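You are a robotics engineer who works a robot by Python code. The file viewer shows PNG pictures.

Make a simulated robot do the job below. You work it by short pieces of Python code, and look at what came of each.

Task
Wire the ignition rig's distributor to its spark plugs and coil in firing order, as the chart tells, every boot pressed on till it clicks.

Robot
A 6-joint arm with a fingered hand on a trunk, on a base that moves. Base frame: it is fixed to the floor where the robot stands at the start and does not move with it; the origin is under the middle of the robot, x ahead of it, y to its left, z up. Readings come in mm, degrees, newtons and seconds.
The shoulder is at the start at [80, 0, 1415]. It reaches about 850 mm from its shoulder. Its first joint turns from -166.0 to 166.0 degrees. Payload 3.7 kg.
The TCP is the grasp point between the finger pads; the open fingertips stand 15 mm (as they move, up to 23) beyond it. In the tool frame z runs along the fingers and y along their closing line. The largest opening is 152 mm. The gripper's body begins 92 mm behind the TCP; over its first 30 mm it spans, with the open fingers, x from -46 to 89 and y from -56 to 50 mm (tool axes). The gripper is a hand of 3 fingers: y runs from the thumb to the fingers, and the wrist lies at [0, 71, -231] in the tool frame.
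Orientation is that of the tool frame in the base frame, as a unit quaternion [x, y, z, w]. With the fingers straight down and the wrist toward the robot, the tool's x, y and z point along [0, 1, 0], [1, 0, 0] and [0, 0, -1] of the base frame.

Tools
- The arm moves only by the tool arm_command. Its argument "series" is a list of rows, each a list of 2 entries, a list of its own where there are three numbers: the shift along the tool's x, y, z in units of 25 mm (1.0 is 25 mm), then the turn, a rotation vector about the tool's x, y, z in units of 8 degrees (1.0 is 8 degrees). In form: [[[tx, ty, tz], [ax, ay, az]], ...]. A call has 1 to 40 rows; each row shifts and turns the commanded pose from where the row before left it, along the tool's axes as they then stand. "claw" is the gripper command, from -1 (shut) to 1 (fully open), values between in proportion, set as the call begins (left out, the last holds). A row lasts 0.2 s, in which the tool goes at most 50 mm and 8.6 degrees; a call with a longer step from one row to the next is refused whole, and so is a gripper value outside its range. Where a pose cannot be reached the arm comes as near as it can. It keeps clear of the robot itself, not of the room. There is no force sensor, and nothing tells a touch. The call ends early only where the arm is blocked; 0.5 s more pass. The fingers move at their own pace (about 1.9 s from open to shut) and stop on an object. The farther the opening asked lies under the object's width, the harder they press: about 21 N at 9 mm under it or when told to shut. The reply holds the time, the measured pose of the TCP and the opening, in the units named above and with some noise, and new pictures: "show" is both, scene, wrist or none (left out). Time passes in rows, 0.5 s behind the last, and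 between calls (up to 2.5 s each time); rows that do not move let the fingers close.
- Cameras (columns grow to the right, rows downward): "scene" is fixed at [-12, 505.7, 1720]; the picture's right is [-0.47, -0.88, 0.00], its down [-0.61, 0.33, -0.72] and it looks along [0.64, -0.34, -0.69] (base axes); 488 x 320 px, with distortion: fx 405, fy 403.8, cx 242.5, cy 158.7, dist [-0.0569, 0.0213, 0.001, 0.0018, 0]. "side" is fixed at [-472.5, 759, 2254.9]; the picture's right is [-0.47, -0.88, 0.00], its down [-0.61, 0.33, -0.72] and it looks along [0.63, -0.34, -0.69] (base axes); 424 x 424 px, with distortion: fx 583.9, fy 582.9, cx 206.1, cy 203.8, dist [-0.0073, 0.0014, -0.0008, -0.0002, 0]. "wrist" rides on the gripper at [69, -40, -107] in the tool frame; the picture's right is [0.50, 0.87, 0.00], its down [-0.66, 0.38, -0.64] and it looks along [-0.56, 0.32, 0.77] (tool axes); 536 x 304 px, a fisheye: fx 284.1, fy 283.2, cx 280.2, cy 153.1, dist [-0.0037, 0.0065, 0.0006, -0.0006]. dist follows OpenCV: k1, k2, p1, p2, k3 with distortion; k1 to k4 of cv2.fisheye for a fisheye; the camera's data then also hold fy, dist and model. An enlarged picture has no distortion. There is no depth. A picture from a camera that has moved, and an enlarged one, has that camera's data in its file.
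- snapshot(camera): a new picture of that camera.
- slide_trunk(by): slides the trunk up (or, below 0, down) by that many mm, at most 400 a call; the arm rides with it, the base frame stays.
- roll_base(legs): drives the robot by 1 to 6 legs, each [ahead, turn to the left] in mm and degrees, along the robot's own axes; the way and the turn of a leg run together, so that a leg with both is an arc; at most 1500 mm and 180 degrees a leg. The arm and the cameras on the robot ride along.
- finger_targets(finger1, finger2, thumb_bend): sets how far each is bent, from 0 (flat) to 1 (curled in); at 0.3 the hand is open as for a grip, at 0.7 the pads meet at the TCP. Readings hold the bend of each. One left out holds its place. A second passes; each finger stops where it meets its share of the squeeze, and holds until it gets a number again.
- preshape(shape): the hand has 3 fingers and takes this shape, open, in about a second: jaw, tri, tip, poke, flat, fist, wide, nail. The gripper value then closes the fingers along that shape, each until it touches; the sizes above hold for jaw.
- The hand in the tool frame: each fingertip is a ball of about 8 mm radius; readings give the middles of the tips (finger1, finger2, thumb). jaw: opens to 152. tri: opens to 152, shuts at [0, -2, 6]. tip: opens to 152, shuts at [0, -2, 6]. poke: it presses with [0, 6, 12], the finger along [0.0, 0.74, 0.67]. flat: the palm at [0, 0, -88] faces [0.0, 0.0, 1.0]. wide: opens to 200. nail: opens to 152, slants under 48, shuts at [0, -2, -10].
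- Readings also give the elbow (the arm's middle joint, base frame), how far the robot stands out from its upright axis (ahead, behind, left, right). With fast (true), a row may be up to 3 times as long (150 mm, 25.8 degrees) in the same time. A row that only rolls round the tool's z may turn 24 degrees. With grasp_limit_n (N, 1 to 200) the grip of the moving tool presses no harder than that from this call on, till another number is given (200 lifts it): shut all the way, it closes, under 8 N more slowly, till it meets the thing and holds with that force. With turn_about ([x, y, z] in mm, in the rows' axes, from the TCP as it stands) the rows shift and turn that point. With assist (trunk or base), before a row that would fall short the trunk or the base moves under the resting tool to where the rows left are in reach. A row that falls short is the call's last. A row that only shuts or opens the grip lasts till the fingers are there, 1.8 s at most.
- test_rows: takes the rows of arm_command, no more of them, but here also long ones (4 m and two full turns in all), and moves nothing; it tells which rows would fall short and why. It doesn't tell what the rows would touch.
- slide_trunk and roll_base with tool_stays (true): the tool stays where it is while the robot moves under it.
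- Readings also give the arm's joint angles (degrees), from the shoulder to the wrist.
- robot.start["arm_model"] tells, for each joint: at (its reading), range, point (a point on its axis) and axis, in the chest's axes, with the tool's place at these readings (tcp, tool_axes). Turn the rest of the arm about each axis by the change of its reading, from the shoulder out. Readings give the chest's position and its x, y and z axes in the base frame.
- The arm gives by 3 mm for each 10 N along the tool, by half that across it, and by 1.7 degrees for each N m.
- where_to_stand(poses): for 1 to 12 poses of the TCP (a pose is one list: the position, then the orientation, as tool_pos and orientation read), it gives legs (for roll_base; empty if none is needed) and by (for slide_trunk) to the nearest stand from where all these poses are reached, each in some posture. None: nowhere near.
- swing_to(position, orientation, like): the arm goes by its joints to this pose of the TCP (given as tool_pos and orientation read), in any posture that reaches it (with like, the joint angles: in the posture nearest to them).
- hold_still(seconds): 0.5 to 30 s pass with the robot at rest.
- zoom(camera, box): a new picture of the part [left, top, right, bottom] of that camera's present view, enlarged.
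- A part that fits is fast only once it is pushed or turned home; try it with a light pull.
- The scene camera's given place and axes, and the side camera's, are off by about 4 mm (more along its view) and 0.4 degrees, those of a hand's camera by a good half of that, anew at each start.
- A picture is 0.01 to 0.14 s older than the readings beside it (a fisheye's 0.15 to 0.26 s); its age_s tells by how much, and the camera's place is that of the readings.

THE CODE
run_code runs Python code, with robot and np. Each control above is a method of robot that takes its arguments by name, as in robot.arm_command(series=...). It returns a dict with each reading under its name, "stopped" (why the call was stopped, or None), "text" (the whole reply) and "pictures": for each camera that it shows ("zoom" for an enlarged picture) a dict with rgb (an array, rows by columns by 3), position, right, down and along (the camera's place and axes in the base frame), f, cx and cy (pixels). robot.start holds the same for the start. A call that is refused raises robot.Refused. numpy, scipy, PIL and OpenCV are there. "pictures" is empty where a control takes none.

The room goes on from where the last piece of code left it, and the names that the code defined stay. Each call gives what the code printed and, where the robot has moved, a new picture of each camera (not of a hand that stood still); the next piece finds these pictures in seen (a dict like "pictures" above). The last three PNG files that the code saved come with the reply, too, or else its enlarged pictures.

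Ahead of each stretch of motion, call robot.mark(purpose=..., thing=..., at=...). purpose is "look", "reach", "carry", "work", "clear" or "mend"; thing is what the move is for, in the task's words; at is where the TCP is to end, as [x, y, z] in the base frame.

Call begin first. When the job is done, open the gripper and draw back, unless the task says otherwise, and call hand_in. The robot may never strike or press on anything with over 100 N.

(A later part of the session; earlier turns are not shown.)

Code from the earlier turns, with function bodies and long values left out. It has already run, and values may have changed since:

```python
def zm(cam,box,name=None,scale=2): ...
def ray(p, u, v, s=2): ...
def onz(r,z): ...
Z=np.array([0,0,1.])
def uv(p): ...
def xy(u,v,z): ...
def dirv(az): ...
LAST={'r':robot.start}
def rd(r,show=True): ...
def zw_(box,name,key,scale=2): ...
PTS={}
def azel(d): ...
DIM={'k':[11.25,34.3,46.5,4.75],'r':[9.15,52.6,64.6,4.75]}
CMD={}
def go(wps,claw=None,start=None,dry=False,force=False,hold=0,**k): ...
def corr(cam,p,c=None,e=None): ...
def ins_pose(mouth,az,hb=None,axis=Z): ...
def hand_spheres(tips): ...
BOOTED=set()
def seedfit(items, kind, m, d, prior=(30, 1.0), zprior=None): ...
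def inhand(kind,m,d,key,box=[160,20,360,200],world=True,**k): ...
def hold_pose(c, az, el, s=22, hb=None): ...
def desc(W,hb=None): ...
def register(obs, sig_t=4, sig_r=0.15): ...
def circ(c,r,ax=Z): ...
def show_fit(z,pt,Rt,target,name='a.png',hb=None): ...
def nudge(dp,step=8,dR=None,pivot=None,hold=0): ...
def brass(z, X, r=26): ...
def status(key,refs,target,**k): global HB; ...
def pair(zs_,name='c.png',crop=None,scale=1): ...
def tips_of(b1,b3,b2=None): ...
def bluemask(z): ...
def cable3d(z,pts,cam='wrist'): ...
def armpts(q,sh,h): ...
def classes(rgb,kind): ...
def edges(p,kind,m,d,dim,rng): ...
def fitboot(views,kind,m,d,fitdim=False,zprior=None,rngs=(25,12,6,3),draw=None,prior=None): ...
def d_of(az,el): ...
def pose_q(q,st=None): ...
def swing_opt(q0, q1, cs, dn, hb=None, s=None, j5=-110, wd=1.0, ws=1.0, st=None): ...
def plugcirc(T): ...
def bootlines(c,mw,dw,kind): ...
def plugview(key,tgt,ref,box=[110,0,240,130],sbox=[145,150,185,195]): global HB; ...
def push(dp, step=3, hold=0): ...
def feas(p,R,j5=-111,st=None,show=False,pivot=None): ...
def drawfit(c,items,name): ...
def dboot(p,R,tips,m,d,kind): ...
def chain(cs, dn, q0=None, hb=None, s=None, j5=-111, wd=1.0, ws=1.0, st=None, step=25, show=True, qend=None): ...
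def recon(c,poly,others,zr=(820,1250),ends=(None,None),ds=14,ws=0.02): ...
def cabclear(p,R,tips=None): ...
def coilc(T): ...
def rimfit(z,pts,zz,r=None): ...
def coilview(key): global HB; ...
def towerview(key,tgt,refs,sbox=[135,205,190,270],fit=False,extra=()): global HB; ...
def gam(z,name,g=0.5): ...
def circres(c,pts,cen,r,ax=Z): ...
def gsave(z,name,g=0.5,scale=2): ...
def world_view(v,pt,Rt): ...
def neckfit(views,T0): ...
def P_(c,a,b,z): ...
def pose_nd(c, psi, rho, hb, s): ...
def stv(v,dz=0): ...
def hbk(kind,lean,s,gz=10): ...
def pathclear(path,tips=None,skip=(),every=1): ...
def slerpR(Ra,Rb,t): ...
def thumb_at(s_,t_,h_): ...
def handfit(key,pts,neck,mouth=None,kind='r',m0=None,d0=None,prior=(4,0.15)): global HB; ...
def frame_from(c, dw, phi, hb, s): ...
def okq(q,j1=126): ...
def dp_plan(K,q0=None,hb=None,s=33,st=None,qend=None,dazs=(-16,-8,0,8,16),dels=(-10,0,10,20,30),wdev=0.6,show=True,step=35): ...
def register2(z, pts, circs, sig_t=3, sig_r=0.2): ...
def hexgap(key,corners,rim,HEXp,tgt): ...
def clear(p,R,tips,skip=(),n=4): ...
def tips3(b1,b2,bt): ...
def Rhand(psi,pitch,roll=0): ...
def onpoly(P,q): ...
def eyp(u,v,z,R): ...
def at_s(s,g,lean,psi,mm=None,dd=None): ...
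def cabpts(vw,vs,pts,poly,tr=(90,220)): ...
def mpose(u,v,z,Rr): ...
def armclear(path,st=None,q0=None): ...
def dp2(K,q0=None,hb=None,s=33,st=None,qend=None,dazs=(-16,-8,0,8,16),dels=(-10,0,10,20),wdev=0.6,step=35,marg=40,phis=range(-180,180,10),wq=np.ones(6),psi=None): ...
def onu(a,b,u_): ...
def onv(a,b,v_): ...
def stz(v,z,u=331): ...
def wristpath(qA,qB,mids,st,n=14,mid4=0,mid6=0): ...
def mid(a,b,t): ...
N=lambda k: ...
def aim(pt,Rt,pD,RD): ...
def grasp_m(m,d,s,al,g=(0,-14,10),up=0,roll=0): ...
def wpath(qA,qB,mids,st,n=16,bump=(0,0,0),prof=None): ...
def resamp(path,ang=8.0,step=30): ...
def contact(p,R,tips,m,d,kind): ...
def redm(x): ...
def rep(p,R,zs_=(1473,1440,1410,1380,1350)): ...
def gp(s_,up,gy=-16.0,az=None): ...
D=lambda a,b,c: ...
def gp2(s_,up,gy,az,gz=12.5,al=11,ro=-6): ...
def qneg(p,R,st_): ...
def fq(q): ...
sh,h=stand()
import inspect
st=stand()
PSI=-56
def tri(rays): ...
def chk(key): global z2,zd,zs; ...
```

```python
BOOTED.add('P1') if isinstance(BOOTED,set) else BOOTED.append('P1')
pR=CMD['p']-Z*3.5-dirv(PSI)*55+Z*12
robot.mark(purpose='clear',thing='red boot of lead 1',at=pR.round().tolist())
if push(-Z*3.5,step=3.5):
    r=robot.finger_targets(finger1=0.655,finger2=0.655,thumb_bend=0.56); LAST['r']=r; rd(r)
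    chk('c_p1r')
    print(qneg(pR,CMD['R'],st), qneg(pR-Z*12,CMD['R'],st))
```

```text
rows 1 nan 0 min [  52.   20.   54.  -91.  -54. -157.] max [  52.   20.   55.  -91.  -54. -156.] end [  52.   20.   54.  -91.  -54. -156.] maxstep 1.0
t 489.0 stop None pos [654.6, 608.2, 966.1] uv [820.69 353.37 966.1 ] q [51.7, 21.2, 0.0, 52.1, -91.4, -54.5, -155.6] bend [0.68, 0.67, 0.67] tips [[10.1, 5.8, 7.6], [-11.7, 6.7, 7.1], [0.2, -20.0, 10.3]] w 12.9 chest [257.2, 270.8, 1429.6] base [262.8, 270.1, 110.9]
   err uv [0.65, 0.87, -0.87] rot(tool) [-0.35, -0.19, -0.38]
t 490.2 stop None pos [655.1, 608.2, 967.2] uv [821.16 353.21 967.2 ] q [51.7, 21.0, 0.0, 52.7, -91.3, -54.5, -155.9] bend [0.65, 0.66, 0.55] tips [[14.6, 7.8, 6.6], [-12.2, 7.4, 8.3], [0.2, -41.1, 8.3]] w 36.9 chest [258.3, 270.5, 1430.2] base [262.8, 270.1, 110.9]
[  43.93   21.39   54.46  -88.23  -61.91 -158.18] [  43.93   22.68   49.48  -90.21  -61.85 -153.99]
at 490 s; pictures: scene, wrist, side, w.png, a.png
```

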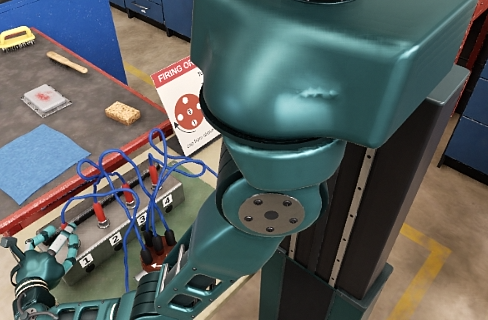

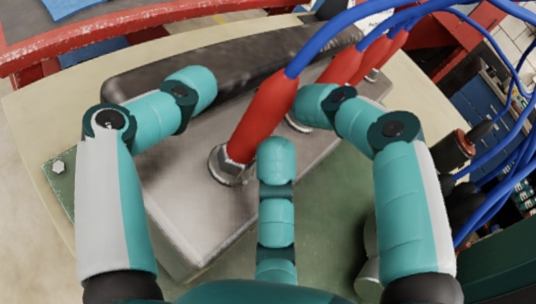

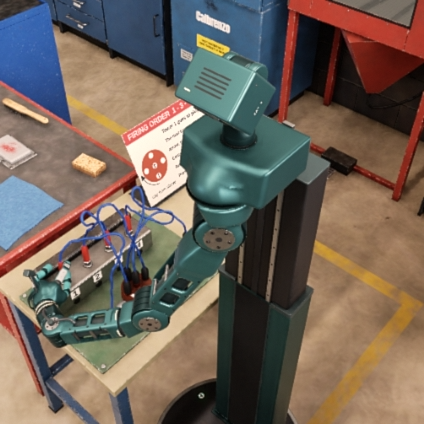

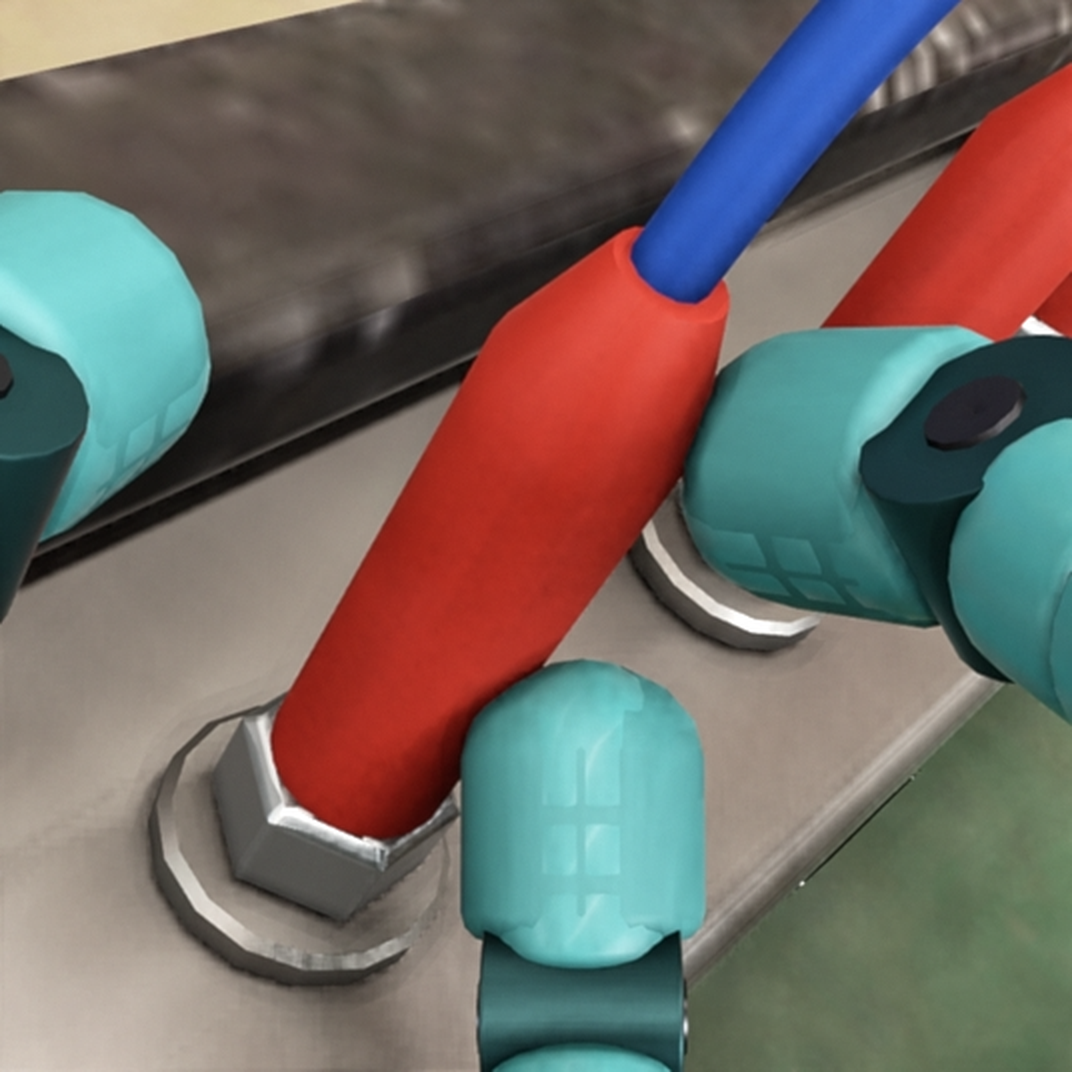

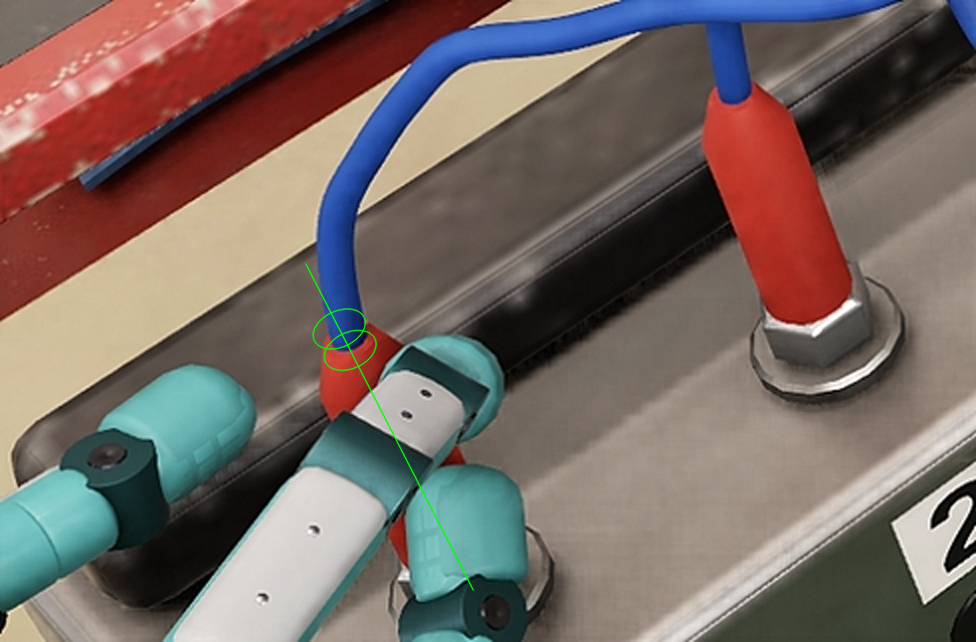

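```python
z1=zw_([200,120,270,190],'b.png','c_p1s')
zd=zm('side',[60,230,200,370],'s1.png'); zs=zm('scene',[40,170,220,320],'s2.png')
```

```text
at 490 s; pictures: b.png, s1.png, s2.png
```

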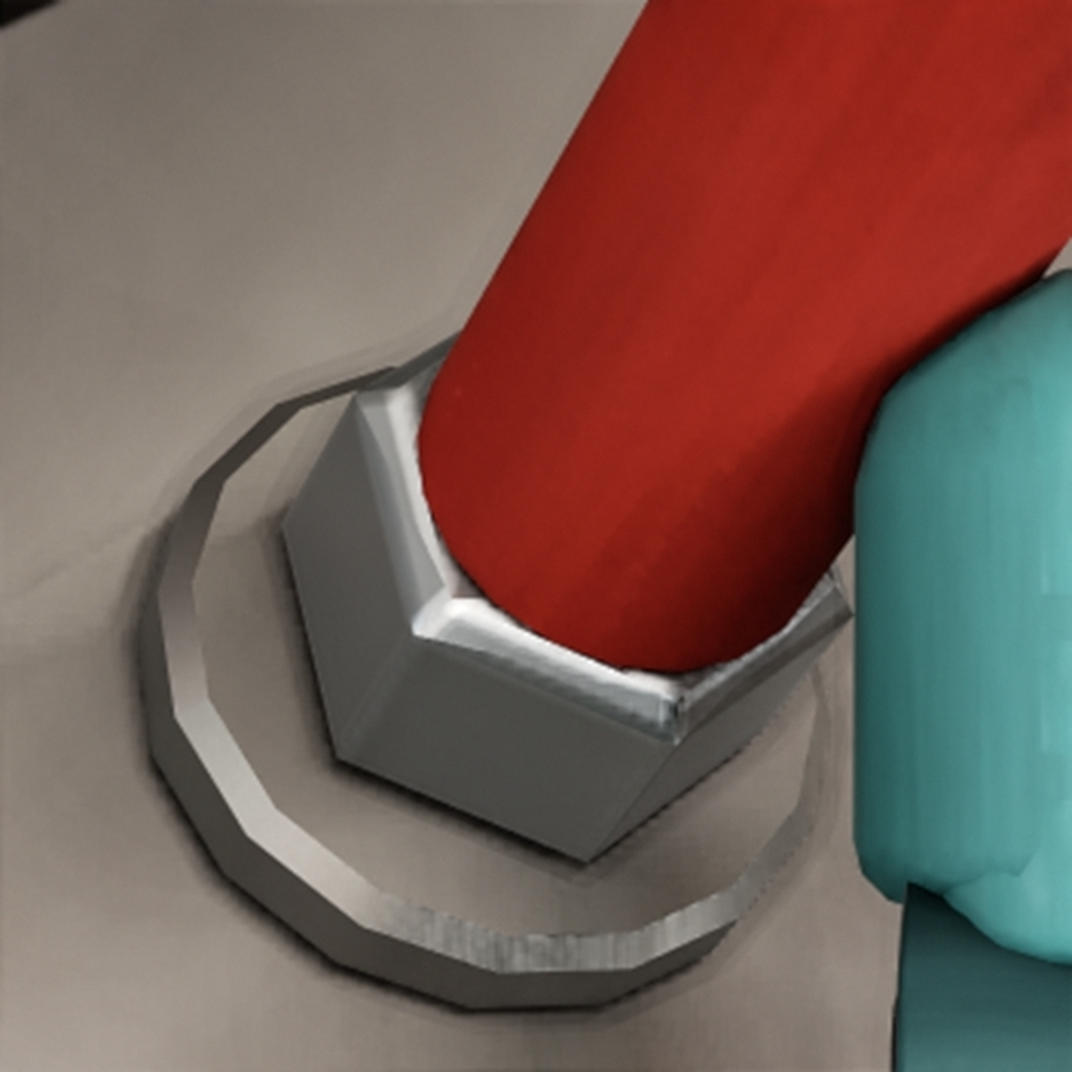

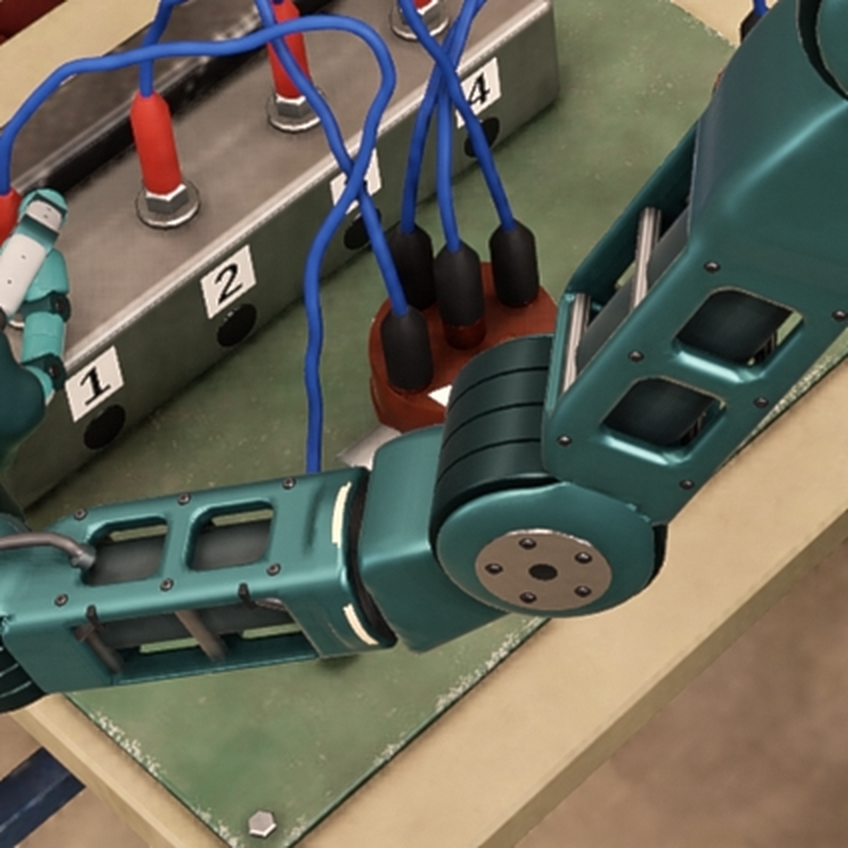

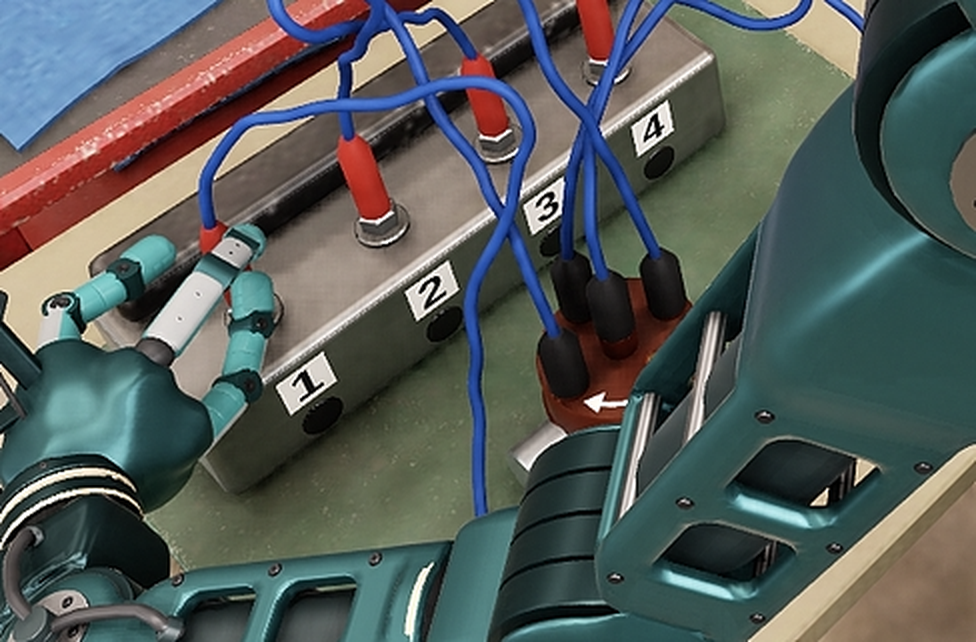

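```python
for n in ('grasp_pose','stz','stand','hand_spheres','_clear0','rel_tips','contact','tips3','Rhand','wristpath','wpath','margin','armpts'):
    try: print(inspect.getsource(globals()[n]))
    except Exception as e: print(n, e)
print(hbk)
print(uv(onz(ray(corr('side',zd),335,645),826)).round())
print(robot.start['arm_model'])
```

```text
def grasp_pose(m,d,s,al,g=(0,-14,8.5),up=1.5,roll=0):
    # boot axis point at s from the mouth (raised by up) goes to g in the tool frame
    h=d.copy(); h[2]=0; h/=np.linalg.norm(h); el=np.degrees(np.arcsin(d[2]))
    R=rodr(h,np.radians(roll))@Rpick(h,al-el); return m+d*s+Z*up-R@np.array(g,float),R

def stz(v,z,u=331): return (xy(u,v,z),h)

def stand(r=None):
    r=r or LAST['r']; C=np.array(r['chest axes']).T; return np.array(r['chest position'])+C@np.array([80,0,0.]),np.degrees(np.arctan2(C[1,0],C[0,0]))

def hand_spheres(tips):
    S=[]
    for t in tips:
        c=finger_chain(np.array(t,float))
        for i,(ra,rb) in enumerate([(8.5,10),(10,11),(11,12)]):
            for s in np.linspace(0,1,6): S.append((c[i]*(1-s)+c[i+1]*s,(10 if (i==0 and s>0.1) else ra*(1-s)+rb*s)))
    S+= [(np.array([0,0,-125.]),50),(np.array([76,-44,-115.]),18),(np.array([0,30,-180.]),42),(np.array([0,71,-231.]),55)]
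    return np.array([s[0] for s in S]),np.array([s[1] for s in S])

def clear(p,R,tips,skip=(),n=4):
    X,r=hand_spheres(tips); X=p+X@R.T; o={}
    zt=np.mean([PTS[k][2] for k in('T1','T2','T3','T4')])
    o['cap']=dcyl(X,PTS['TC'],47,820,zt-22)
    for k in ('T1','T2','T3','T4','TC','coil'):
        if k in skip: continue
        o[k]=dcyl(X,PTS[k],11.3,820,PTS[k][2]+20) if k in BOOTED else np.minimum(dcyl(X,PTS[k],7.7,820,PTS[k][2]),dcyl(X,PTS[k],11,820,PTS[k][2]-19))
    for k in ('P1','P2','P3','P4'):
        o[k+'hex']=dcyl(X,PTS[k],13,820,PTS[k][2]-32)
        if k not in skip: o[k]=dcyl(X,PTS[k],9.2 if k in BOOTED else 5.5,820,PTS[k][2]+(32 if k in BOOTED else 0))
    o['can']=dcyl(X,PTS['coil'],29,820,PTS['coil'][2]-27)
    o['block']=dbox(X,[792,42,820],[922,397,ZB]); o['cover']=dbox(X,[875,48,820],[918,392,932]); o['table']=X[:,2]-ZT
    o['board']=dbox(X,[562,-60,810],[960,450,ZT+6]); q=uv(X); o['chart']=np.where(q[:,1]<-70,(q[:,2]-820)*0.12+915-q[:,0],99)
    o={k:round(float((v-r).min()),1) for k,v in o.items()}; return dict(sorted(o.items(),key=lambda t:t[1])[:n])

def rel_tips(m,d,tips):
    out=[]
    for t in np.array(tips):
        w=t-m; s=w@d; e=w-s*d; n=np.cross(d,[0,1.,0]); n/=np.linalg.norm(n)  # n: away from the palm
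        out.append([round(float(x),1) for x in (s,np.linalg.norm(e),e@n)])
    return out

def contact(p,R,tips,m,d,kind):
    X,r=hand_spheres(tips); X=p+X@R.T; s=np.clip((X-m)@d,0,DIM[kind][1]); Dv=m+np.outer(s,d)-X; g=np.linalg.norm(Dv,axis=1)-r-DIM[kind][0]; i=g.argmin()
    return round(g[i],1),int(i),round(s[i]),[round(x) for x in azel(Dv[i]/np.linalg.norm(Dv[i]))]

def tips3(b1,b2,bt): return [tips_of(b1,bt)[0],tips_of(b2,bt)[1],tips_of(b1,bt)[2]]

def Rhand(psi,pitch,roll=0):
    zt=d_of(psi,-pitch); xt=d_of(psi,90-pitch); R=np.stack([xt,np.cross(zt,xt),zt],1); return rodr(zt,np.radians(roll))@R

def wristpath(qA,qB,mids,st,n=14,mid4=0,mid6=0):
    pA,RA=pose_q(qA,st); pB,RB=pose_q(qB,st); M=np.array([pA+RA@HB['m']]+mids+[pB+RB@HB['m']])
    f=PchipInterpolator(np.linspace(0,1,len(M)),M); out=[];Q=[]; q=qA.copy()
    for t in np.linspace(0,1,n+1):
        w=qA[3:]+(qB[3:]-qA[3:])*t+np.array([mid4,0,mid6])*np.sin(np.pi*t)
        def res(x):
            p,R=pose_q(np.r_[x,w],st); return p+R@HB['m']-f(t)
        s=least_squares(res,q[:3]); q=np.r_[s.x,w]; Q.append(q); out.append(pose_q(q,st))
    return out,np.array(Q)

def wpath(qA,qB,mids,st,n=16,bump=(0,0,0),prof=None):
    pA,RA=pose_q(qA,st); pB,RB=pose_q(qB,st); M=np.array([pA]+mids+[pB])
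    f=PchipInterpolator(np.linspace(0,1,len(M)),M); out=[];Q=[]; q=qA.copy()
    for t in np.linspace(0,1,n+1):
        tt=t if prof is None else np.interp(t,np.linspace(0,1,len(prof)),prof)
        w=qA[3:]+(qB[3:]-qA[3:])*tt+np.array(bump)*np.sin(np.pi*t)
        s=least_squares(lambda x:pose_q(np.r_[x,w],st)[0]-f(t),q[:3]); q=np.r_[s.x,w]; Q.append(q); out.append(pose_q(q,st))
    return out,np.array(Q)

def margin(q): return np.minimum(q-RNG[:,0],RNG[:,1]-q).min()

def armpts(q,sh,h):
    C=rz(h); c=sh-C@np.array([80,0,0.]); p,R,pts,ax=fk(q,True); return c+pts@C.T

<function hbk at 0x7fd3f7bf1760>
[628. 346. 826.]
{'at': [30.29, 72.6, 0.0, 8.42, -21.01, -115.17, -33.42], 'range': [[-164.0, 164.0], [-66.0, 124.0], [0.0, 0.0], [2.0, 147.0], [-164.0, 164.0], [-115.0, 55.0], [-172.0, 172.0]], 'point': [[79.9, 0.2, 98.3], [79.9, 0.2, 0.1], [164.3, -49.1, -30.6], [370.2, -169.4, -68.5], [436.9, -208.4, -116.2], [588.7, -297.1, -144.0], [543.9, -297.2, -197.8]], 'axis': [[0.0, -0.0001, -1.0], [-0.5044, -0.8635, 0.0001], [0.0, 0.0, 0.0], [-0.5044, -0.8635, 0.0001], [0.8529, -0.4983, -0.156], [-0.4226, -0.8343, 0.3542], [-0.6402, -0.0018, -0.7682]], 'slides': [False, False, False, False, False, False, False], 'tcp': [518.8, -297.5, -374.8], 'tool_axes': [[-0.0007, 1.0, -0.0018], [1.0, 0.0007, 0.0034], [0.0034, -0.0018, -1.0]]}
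at 490 s; pictures: none, as the robot has not moved
```

```python
print(h, st[1])
tipsO=tips3(0.688,0.688,0.54); tipsC=tips3(0.675,0.675,0.645)
print(np.round(tipsO,1),np.round(tipsC,1))
BM=xy(626,348,824.5); T1=PTS['T1']
try:
    print(hbk(15))
except Exception as e: print(e)
```

```text
111.00131244459428 111.00131244459428
[[  9.9   5.7   6. ]
 [ -9.9   5.7   6. ]
 [  0.  -39.1   6. ]] [[ 12.    6.9   6. ]
 [-12.    6.9   6. ]
 [  0.  -19.5   6. ]]
hbk() missing 2 required positional arguments: 'lean' and 's'
at 490 s; pictures: none, as the robot has not moved
```

```python
for lean in (10,15,20):
    hb=hbk('k',lean,26)
    print('lean',lean)
    for psi in (-60,-50,-40,-30,-20,-10):
        print('  psi',psi,'grasp',clear(*ins_pose(BM,psi,hb),tipsO,n=2),'ins',clear(*ins_pose(T1-Z*20,psi,hb),tipsC,skip=('T1',),n=3),'rel',clear(*ins_pose(T1-Z*20,psi,hb),tips3(0.66,0.66,0.56),skip=('T1',),n=2))
hb=hbk('k',15,26)
for v in (249,200,150,110,70):
  for z in (1429,1370,1300):
    s_=stz(v,z)
    f=lambda M,psi:(lambda q:None if q is None else q.round().astype(int).tolist())(qneg(*ins_pose(M,psi,hb),s_))
    print(v,z,'G-50',f(BM,-50),'G-35',f(BM,-35),'| I-40 +15',f(T1+Z*15,-40),'-30',f(T1-Z*30,-40))
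```

```text
lean 10
  psi -60 grasp {'board': -13.2, 'table': -8.0} ins {'T3': 7.7, 'cap': 10.2, 'TC': 12.7} rel {'T3': 0.0, 'TC': 4.0}
  psi -50 grasp {'board': -12.3, 'table': -8.0} ins {'cap': 9.8, 'T3': 12.9, 'TC': 14.5} rel {'T3': 5.0, 'TC': 7.5}
  psi -40 grasp {'board': -12.2, 'table': -8.0} ins {'cap': 9.1, 'TC': 16.1, 'T3': 17.8} rel {'cap': 8.5, 'T3': 8.7}
  psi -30 grasp {'board': -12.3, 'table': -8.0} ins {'cap': 8.2, 'TC': 17.0, 'T3': 22.4} rel {'cap': 7.4, 'T3': 11.9}
  psi -20 grasp {'board': -12.3, 'table': -8.0} ins {'cap': 7.2, 'TC': 17.8, 'T3': 25.6} rel {'cap': 6.1, 'T3': 15.3}
  psi -10 grasp {'board': -12.3, 'table': -8.0} ins {'cap': 6.1, 'TC': 18.6, 'T2': 22.8} rel {'cap': 4.7, 'T3': 18.5}
lean 15
  psi -60 grasp {'board': -8.8, 'table': -2.8} ins {'T3': 7.5, 'cap': 11.2, 'TC': 12.6} rel {'T3': -0.1, 'TC': 3.9}
  psi -50 grasp {'board': -7.8, 'table': -2.8} ins {'cap': 10.9, 'T3': 12.7, 'TC': 14.3} rel {'T3': 4.8, 'TC': 7.4}
  psi -40 grasp {'board': -7.8, 'table': -2.8} ins {'cap': 10.3, 'TC': 16.0, 'T3': 17.6} rel {'T3': 8.6, 'cap': 9.7}
  psi -30 grasp {'board': -7.7, 'table': -2.8} ins {'cap': 9.4, 'TC': 16.9, 'T3': 22.2} rel {'cap': 8.7, 'T3': 11.8}
  psi -20 grasp {'board': -7.8, 'table': -2.8} ins {'cap': 8.4, 'TC': 17.8, 'T3': 25.5} rel {'cap': 7.4, 'T3': 15.3}
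  psi -10 grasp {'board': -7.9, 'table': -2.8} ins {'cap': 7.3, 'TC': 18.6, 'T2': 21.7} rel {'cap': 6.1, 'T3': 18.4}
lean 20
  psi -60 grasp {'board': -3.4, 'table': 2.6} ins {'T3': 7.1, 'cap': 12.3, 'TC': 12.4} rel {'T3': -0.4, 'TC': 3.8}
  psi -50 grasp {'board': -3.0, 'table': 2.6} ins {'cap': 12.0, 'T3': 12.4, 'TC': 14.2} rel {'T3': 4.7, 'TC': 7.3}
  psi -40 grasp {'board': -2.8, 'table': 2.6} ins {'cap': 11.5, 'TC': 15.9, 'T3': 17.2} rel {'T3': 8.6, 'TC': 10.8}
  psi -30 grasp {'board': -2.8, 'table': 2.6} ins {'cap': 10.7, 'TC': 16.8, 'T3': 21.9} rel {'cap': 10.1, 'T3': 11.7}
  psi -20 grasp {'board': -3.0, 'table': 2.6} ins {'cap': 9.7, 'TC': 17.7, 'T2': 24.5} rel {'cap': 8.9, 'T3': 15.2}
  psi -10 grasp {'board': -3.0, 'table': 2.6} ins {'cap': 8.6, 'TC': 18.4, 'T2': 20.6} rel {'cap': 7.5, 'T3': 18.3}
249 1429 G-50 [21, 0, 55, -86, -75, -138] G-35 [20, -10, 67, -94, -63, -138] | I-40 +15 [51, -35, 112, -87, -38, -164] -30 [51, -31, 100, -98, -39, -150]
249 1370 G-50 [21, -6, 78, -82, -76, -154] G-35 [20, -17, 87, -87, -63, -154] | I-40 +15 [51, -37, 126, -73, -40, -182] -30 [51, -35, 115, -84, -38, -169]
249 1300 G-50 [21, -10, 98, -79, -79, -170] G-35 [20, -21, 106, -80, -65, -171] | I-40 +15 [51, -37, 141, -59, -46, -202] -30 [51, -38, 132, -68, -42, -190]
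200 1429 G-50 [18, 10, 42, -85, -77, -134] G-35 [16, -3, 59, -92, -67, -138] | I-40 +15 [33, -29, 110, -82, -56, -167] -30 [33, -26, 98, -88, -55, -156]
200 1370 G-50 [18, 2, 69, -81, -79, -153] G-35 [16, -9, 81, -85, -67, -155] | I-40 +15 [33, -30, 123, -75, -59, -181] -30 [33, -29, 113, -80, -57, -170]
200 1300 G-50 [18, -2, 90, -79, -82, -169] G-35 [16, -13, 100, -79, -69, -172] | I-40 +15 [33, -30, 138, -66, -64, -198] -30 [33, -31, 129, -72, -60, -187]
150 1429 G-50 None G-35 [13, 7, 47, -91, -69, -136] | I-40 +15 [24, -21, 105, -80, -66, -169] -30 [24, -19, 94, -84, -64, -159]
150 1370 G-50 [15, 11, 57, -81, -81, -150] G-35 [13, -1, 73, -84, -70, -155] | I-40 +15 [24, -23, 119, -75, -68, -182] -30 [24, -22, 109, -79, -66, -172]
150 1300 G-50 [15, 6, 80, -79, -84, -168] G-35 [13, -5, 93, -79, -72, -172] | I-40 +15 [24, -21, 134, -70, -73, -198] -30 [24, -22, 125, -73, -70, -188]
110 1429 G-50 None G-35 [12, 17, 31, -92, -70, -130] | I-40 +15 [20, -15, 101, -79, -70, -170] -30 [20, -13, 89, -83, -69, -160]
110 1370 G-50 [14, 20, 43, -81, -82, -144] G-35 [12, 6, 64, -84, -71, -153] | I-40 +15 [20, -16, 115, -75, -73, -183] -30 [20, -16, 104, -78, -71, -173]
110 1300 G-50 [14, 13, 70, -79, -85, -165] G-35 [12, 2, 85, -79, -73, -171] | I-40 +15 [20, -14, 129, -71, -78, -199] -30 [20, -16, 120, -74, -75, -188]
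70 1429 G-50 None G-35 None | I-40 +15 [17, -9, 96, -79, -73, -170] -30 [17, -7, 83, -82, -72, -160]
70 1370 G-50 None G-35 [11, 14, 52, -85, -72, -149] | I-40 +15 [17, -10, 109, -76, -76, -183] -30 [17, -9, 99, -78, -74, -173]
70 1300 G-50 [13, 21, 58, -79, -86, -160] G-35 [11, 9, 77, -79, -74, -169] | I-40 +15 [17, -8, 123, -72, -80, -198] -30 [17, -9, 114, -74, -78, -189]
at 490 s; pictures: none, as the robot has not moved
```

```python
for lean in (20,25):
  hb=hbk('k',lean,25)
  print('lean',lean,clear(*ins_pose(BM,-40,hb),tipsO,n=2))
  for v in (150,120,90):
    for z in (1473,1429):
        s_=stz(v,z)
        f=lambda M,psi:(lambda q:None if q is None else q.round().astype(int).tolist())(qneg(*ins_pose(M,psi,hb),s_))
        print(v,z,'G-50',f(BM,-50),'G-35',f(BM,-35),'| I-40 +15',f(T1+Z*15,-40),'-30',f(T1-Z*30,-40),'I-50',f(T1+Z*15,-50))
X,r=hand_spheres(tipsO); print(np.c_[X[18:36],r[18:36]].round())
print(DIM)
```

```text
lean 20 {'board': -3.8, 'table': 1.6}
150 1473 G-50 None G-35 [15, 14, 28, -94, -65, -120] | I-40 +15 [26, -20, 99, -79, -62, -162] -30 [26, -17, 86, -84, -60, -151] I-50 [26, -14, 94, -77, -72, -162]
150 1429 G-50 [16, 17, 37, -81, -76, -133] G-35 [15, 3, 58, -86, -65, -141] | I-40 +15 [26, -22, 110, -74, -64, -172] -30 [26, -20, 99, -79, -62, -162] I-50 [26, -15, 105, -74, -74, -171]
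120 1473 G-50 None G-35 None | I-40 +15 [22, -16, 96, -78, -66, -163] -30 [22, -13, 83, -82, -64, -152] I-50 [23, -9, 90, -77, -75, -162]
120 1429 G-50 None G-35 [13, 9, 50, -86, -66, -139] | I-40 +15 [22, -18, 107, -74, -68, -173] -30 [22, -16, 96, -78, -65, -162] I-50 [23, -11, 101, -74, -77, -171]
90 1473 G-50 None G-35 None | I-40 +15 [20, -11, 92, -77, -68, -163] -30 [20, -9, 79, -81, -67, -152] I-50 [21, -4, 86, -76, -77, -161]
90 1429 G-50 None G-35 [12, 16, 39, -87, -67, -135] | I-40 +15 [20, -13, 103, -74, -71, -173] -30 [20, -11, 92, -77, -68, -163] I-50 [21, -6, 97, -74, -80, -171]
lean 25 {'board': -0.0, 'table': 6.0}
150 1473 G-50 None G-35 [16, 7, 46, -88, -61, -130] | I-40 +15 [29, -22, 104, -72, -59, -166] -30 [29, -19, 92, -78, -57, -155] I-50 [28, -15, 100, -72, -70, -165]
150 1429 G-50 [17, 12, 50, -77, -74, -139] G-35 [16, 0, 66, -80, -62, -146] | I-40 +15 [29, -23, 115, -67, -62, -176] -30 [29, -22, 104, -72, -59, -166] I-50 [28, -16, 110, -69, -73, -174]
120 1473 G-50 None G-35 [15, 14, 34, -89, -62, -126] | I-40 +15 [25, -17, 101, -72, -63, -166] -30 [25, -15, 89, -77, -61, -156] I-50 [25, -11, 96, -72, -73, -164]
120 1429 G-50 [16, 20, 38, -77, -74, -134] G-35 [15, 5, 60, -80, -64, -144] | I-40 +15 [25, -18, 112, -68, -67, -176] -30 [25, -17, 101, -72, -63, -166] I-50 [25, -12, 106, -69, -76, -173]
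90 1473 G-50 None G-35 None | I-40 +15 [22, -13, 98, -72, -67, -166] -30 [22, -10, 86, -76, -64, -156] I-50 [22, -6, 92, -72, -76, -164]
90 1429 G-50 None G-35 [13, 12, 51, -81, -64, -142] | I-40 +15 [22, -14, 108, -68, -70, -176] -30 [22, -13, 98, -72, -67, -166] I-50 [22, -7, 102, -70, -79, -173]
[[-10.   6.   6.   8.]
 [-13.   8.   3.  10.]
 [-16.   9.  -0.  10.]
 [-19.  11.  -3.  10.]
 [-23.  13.  -6.  10.]
 [-26.  15. -10.  10.]
 [-26.  15. -10.  10.]
 [-28.  16. -16.  10.]
 [-31.  18. -23.  10.]
 [-33.  19. -29.  11.]
 [-36.  21. -36.  11.]
 [-39.  22. -42.  11.]
 [-39.  22. -42.  11.]
 [-38.  22. -52.  11.]
 [-37.  21. -61.  11.]
 [-36.  21. -71.  12.]
 [-35.  20. -80.  12.]
 [-35.  20. -90.  12.]]
{'k': [11.25, 34.3, 46.5, 4.75], 'r': [9.15, 52.6, 64.6, 4.75]}
at 490 s; pictures: none, as the robot has not moved
```

```python
hb=hbk('k',25,25); pG,RG=ins_pose(BM,-40,hb)
pre=pG-dirv(-40)*62+Z*32
back=-np.array([np.cos(np.radians(st[1])),np.sin(np.radians(st[1])),0])
DB=135; H0=pre-back*DB
print(uv(pG).round(),uv(pre).round(),uv(H0).round(),qneg(H0,RG,st))
R1=CMD['R']; p1=CMD['p']
W=[(p1-dirv(PSI)*30+Z*3,R1,15),(p1-dirv(PSI)*65+Z*10,slerpR(R1,RG,0.1),25),(xy(720,475,965),slerpR(R1,RG,0.5),35),(xy(640,520,925),slerpR(R1,RG,0.85),35),(H0,RG,30)]
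path=go(W,dry=True,start=(p1,R1))
if path: print(pathclear(path)); print(armclear(path))
```

```text
[609. 342. 854.] [562. 382. 886.] [558. 517. 886.] [   4.75   13.7    56.12  -74.05  -78.06 -145.83]
rows 13 nan 0 min [   5.   14.   52.  -92.  -78. -162.] max [  52.   21.   62.  -74.  -54. -145.] end [   5.   14.   55.  -74.  -78. -145.] maxstep 4.0
[('P1', (-1.9, 0)), ('P1hex', (16.0, 0)), ('block', (21.5, 0)), ('cover', (30.1, 0)), ('table', (37.1, 13)), ('chart', (44.0, 0)), ('P2', (61.9, 0))]
[('table', (109, 13)), ('d', (179, 0)), ('b', (202, 0)), ('e', (222, 0))]
at 490 s; pictures: scene, wrist, side
```

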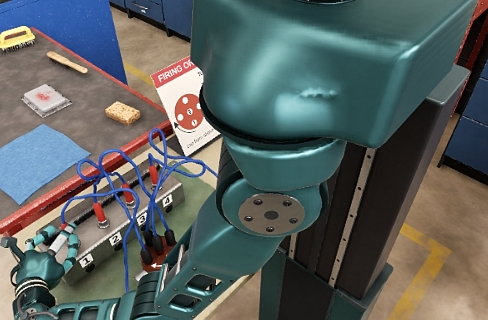

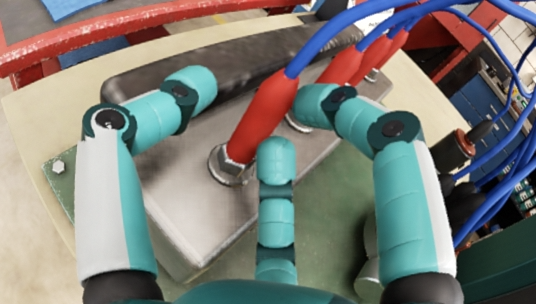

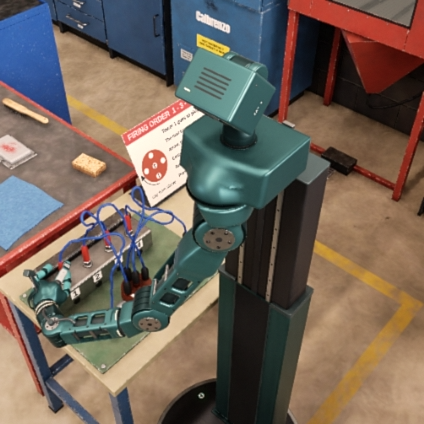

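```python
robot.mark(purpose='reach',thing='black boot of lead 1',at=pre.round().tolist())
if go(W,start=(p1,R1)):
    zd=zm('side',[20,190,220,390],'s1.png'); zs=zm('scene',[0,120,230,320],'s2.png'); zw=zw_([130,0,430,300],'w.png','c_k0')
```

```text
rows 13 nan 0 min [   5.   14.   52.  -92.  -78. -162.] max [  52.   21.   62.  -74.  -54. -145.] end [   5.   14.   55.  -74.  -78. -145.] maxstep 4.0
t 493.3 stop None pos [352.0, 673.9, 888.0] uv [557.67 516.77 888.  ] q [4.6, 13.5, 0.0, 56.6, -74.3, -78.3, -146.0] bend [0.65, 0.65, 0.56] tips [[14.5, 8.7, 6.3], [-15.5, 9.8, 7.2], [-0.1, -35.1, 6.5]] w 31.5 chest [258.3, 271.0, 1430.2] base [262.8, 270.1, 110.9]
   err uv [-0.63, 0.01, 2.27] rot(tool) [0.29, 0.21, 0.29]
at 493 s; pictures: scene, wrist, side, s1.png, s2.png, w.png
```

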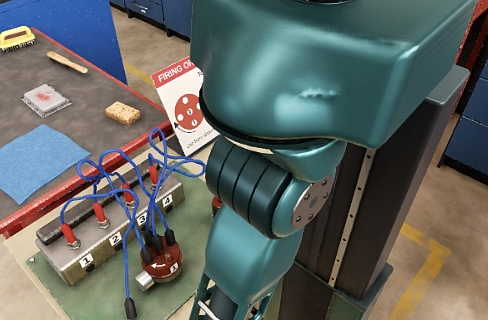

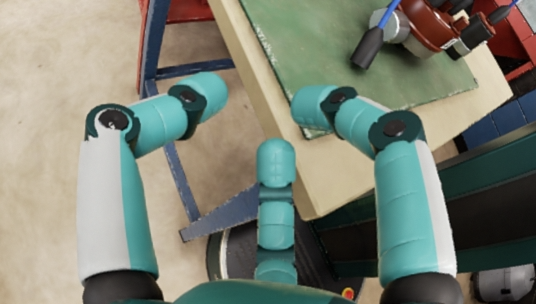

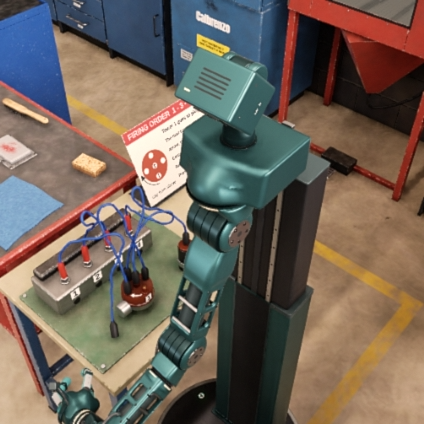

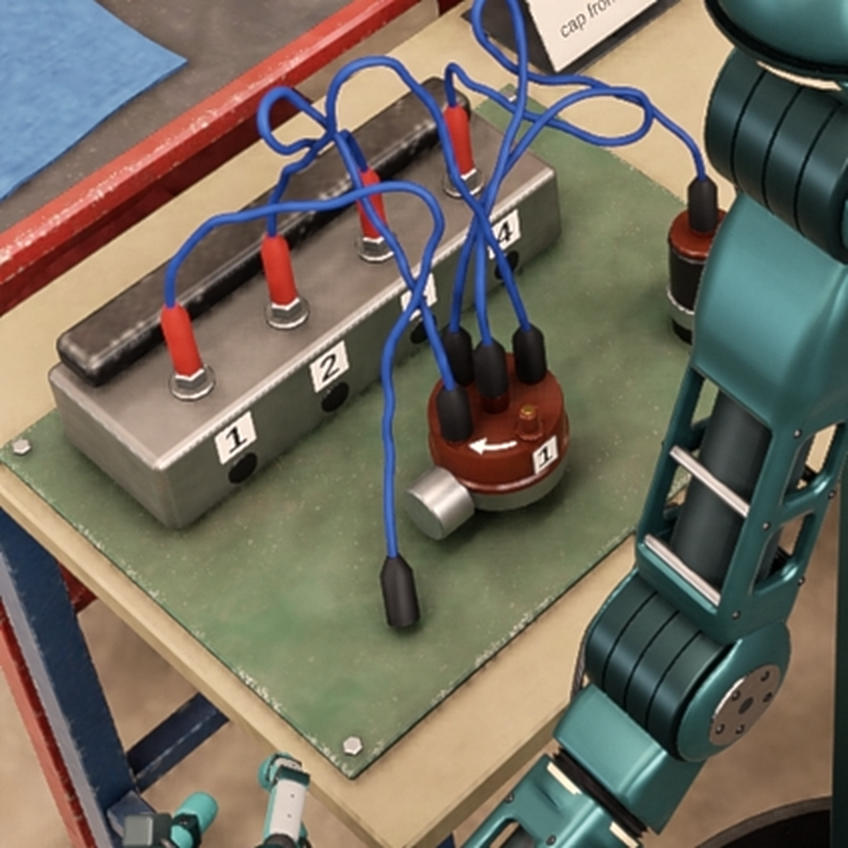

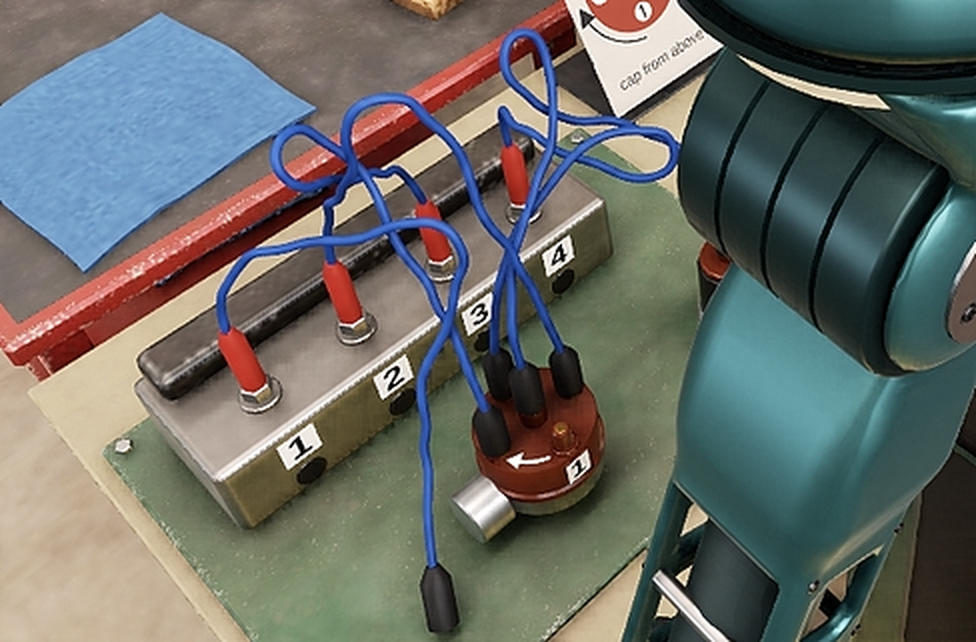

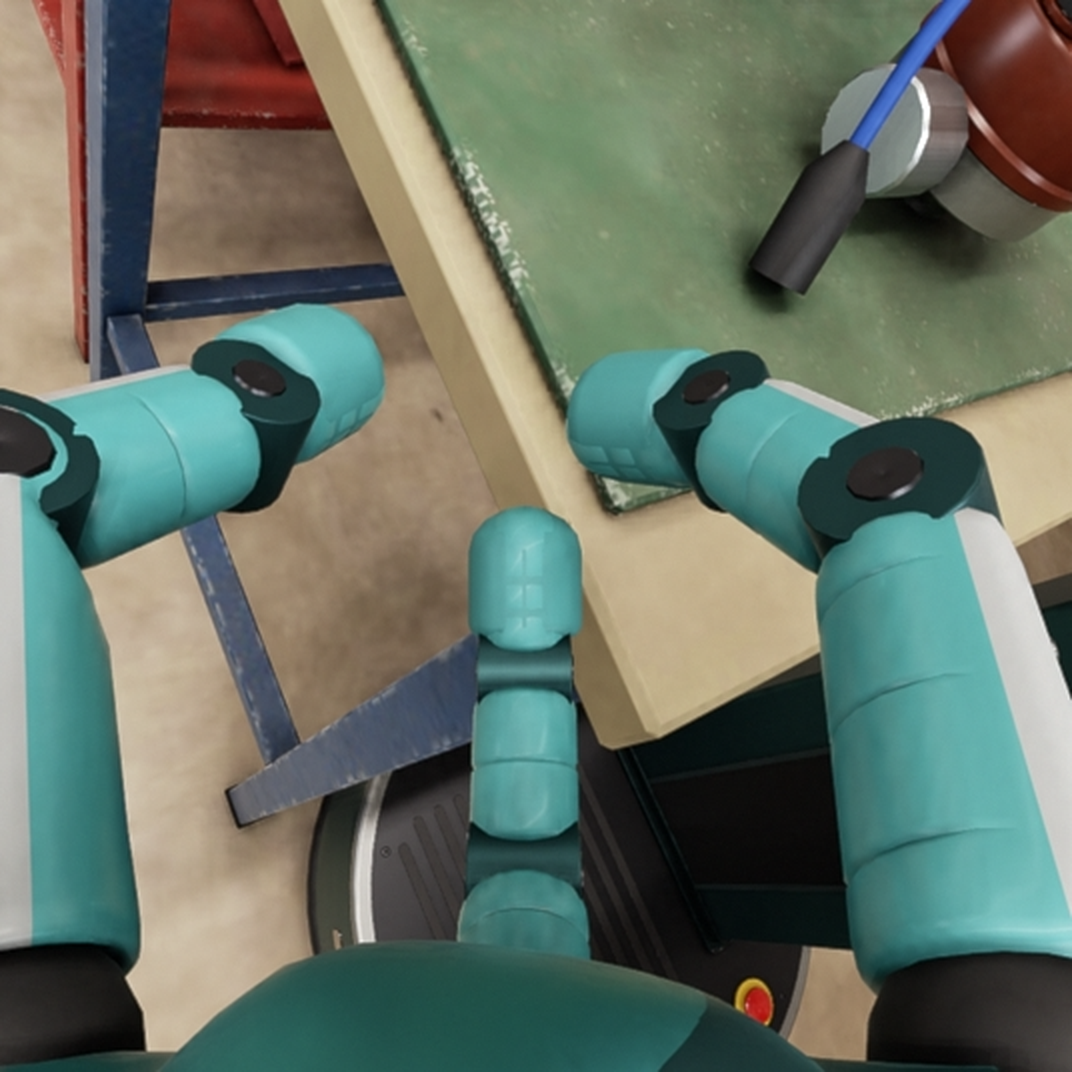

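```python
zd0,zs0=zd,zs
kd=zm('side',[80,295,151,366],'s1.png'); ks=zm('scene',[90,267,171,320],'s2.png'); kw=zw_([330,0,420,90],'w.png','c_k1')
```

```text
at 493 s; pictures: s1.png, s2.png, w.png
```

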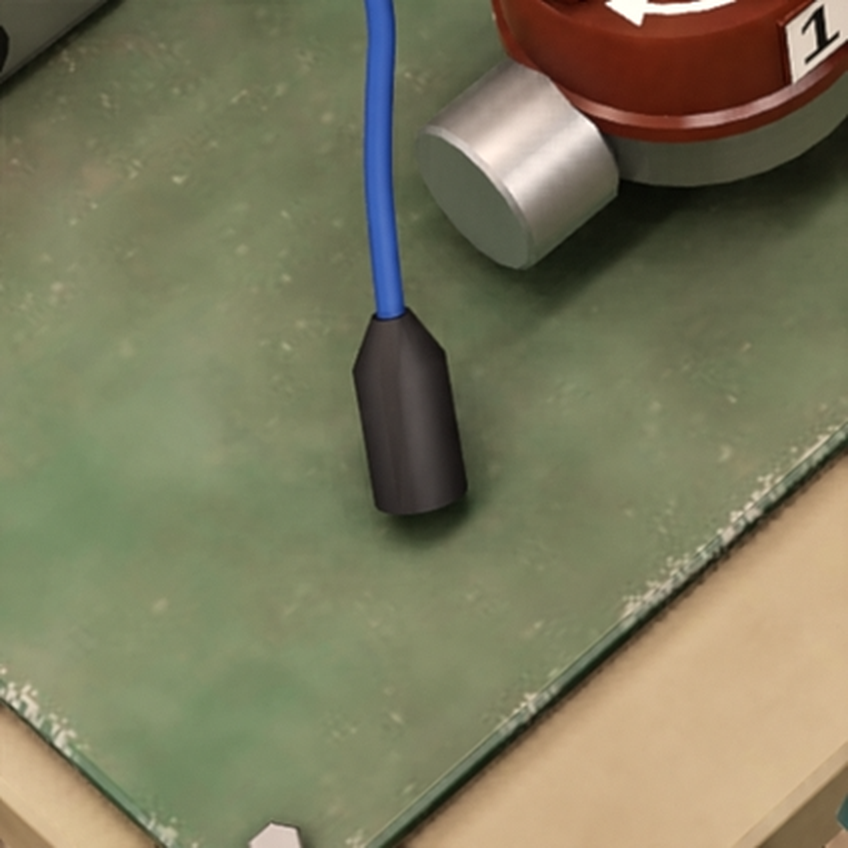

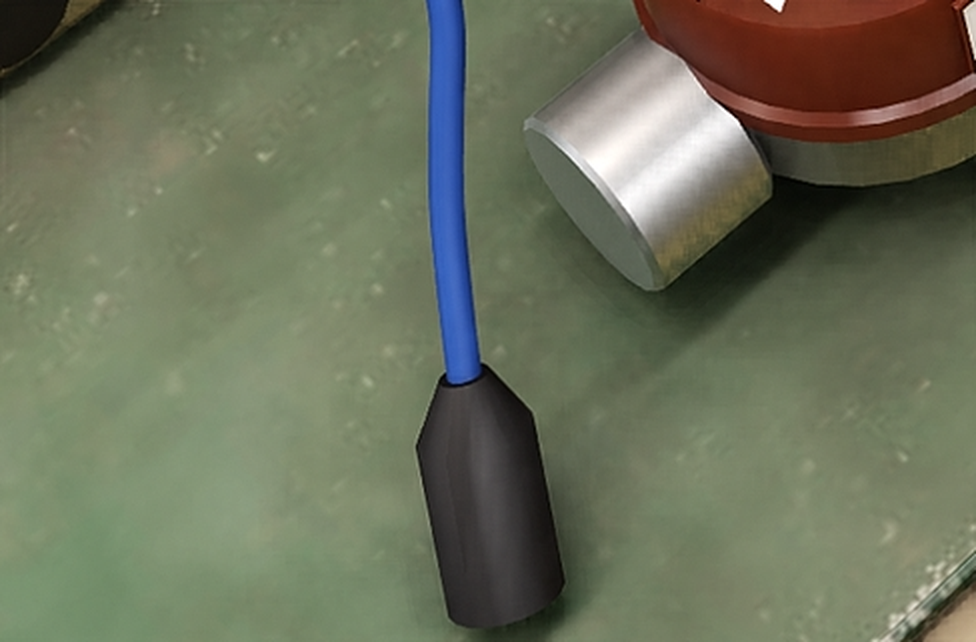

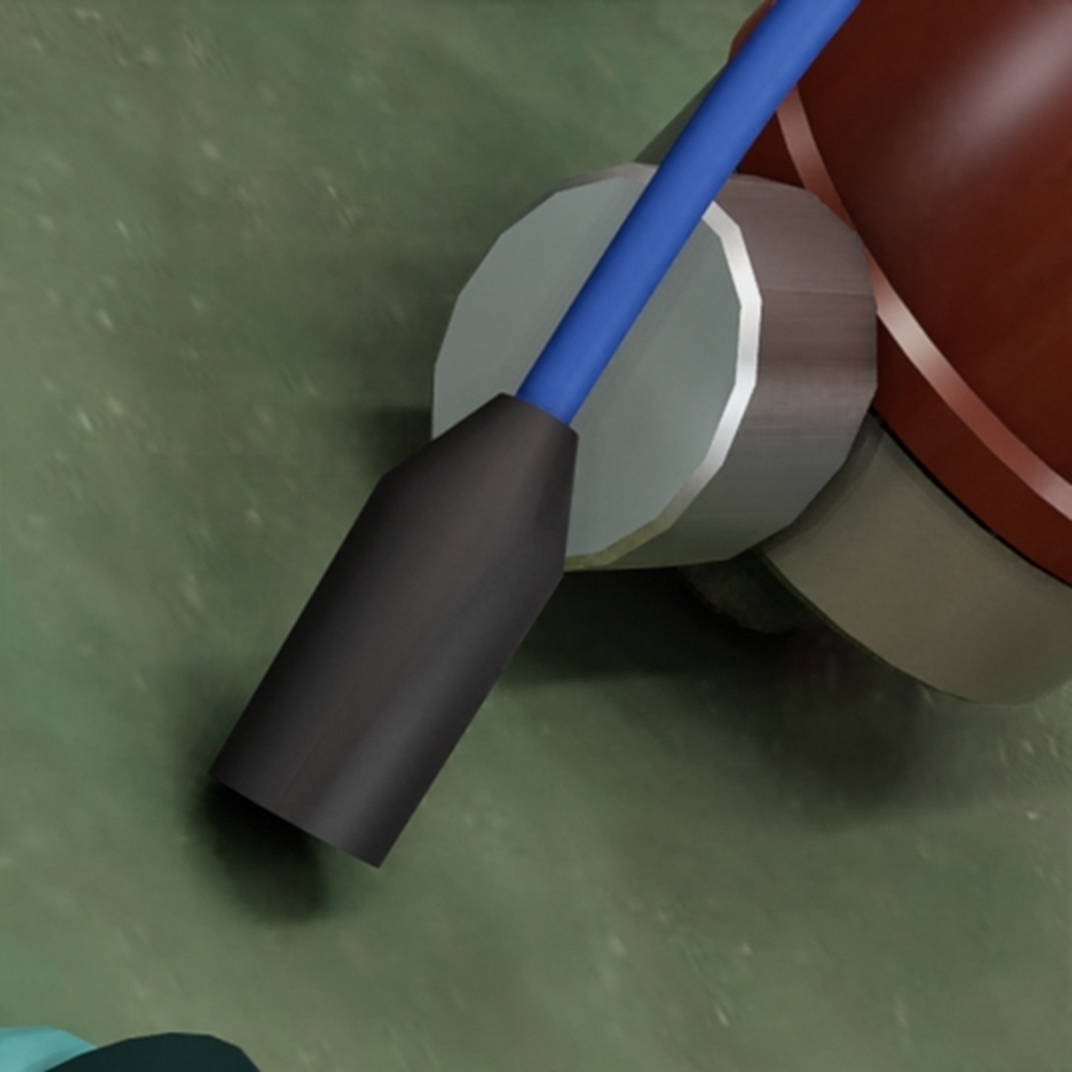

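```python
cw=corr('wrist',kw); cs=corr('scene',ks); cd=corr('side',kd)
m,d,e=seedfit([(cw,[(213,772),(378,866),(296,820),(383,476),(563,572),(298,625),(472,718)],(541,412)),
               (cs,[(416,448),(449,616),(490,629),(535,615),(565,584),(534,412),(432,530),(549,497)],(463,375)),
               (cd,[(353,372),(375,503),(412,515),(450,507),(467,490),(445,352)],(390,313))],'k',BM+Z*4,Z*0.9+dirv(-30)*0.4)
print(uv(m).round(1),np.round(azel(d),1),e); MK,DK=m,d
drawfit(cw,[('k',m,d)],'a.png')
Y=recon(corr('scene',zs0),[(228,330),(220,300),(228,272),(250,253),(290,245),(345,240),(390,230),(425,222),(450,233),(463,262),(455,300),(440,345),(424,380),(425,430),(428,490),(430,540),(434,566)],[(corr('side',zd0),1)],ends=(990,(m+d*46.5)[2]))
print(uv(Y)[::3].round()); print('end',uv(m+d*46.5).round())
```

```text
[621.2 349.7 834.4] [-35.8  54.4] 2.26
length 486
[[ 834.  345.  990.]
 [ 829.  337. 1032.]
 [ 820.  317. 1056.]
 [ 804.  295. 1062.]
 [ 781.  276. 1068.]
 [ 759.  256. 1074.]
 [ 738.  236. 1083.]
 [ 715.  222. 1082.]
 [ 697.  227. 1064.]
 [ 697.  241. 1034.]
 [ 699.  258. 1004.]
 [ 700.  275.  976.]
 [ 688.  289.  952.]
 [ 676.  303.  928.]
 [ 663.  317.  904.]
 [ 649.  330.  880.]]
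end [643. 334. 872.]
at 493 s; pictures: a.png
```

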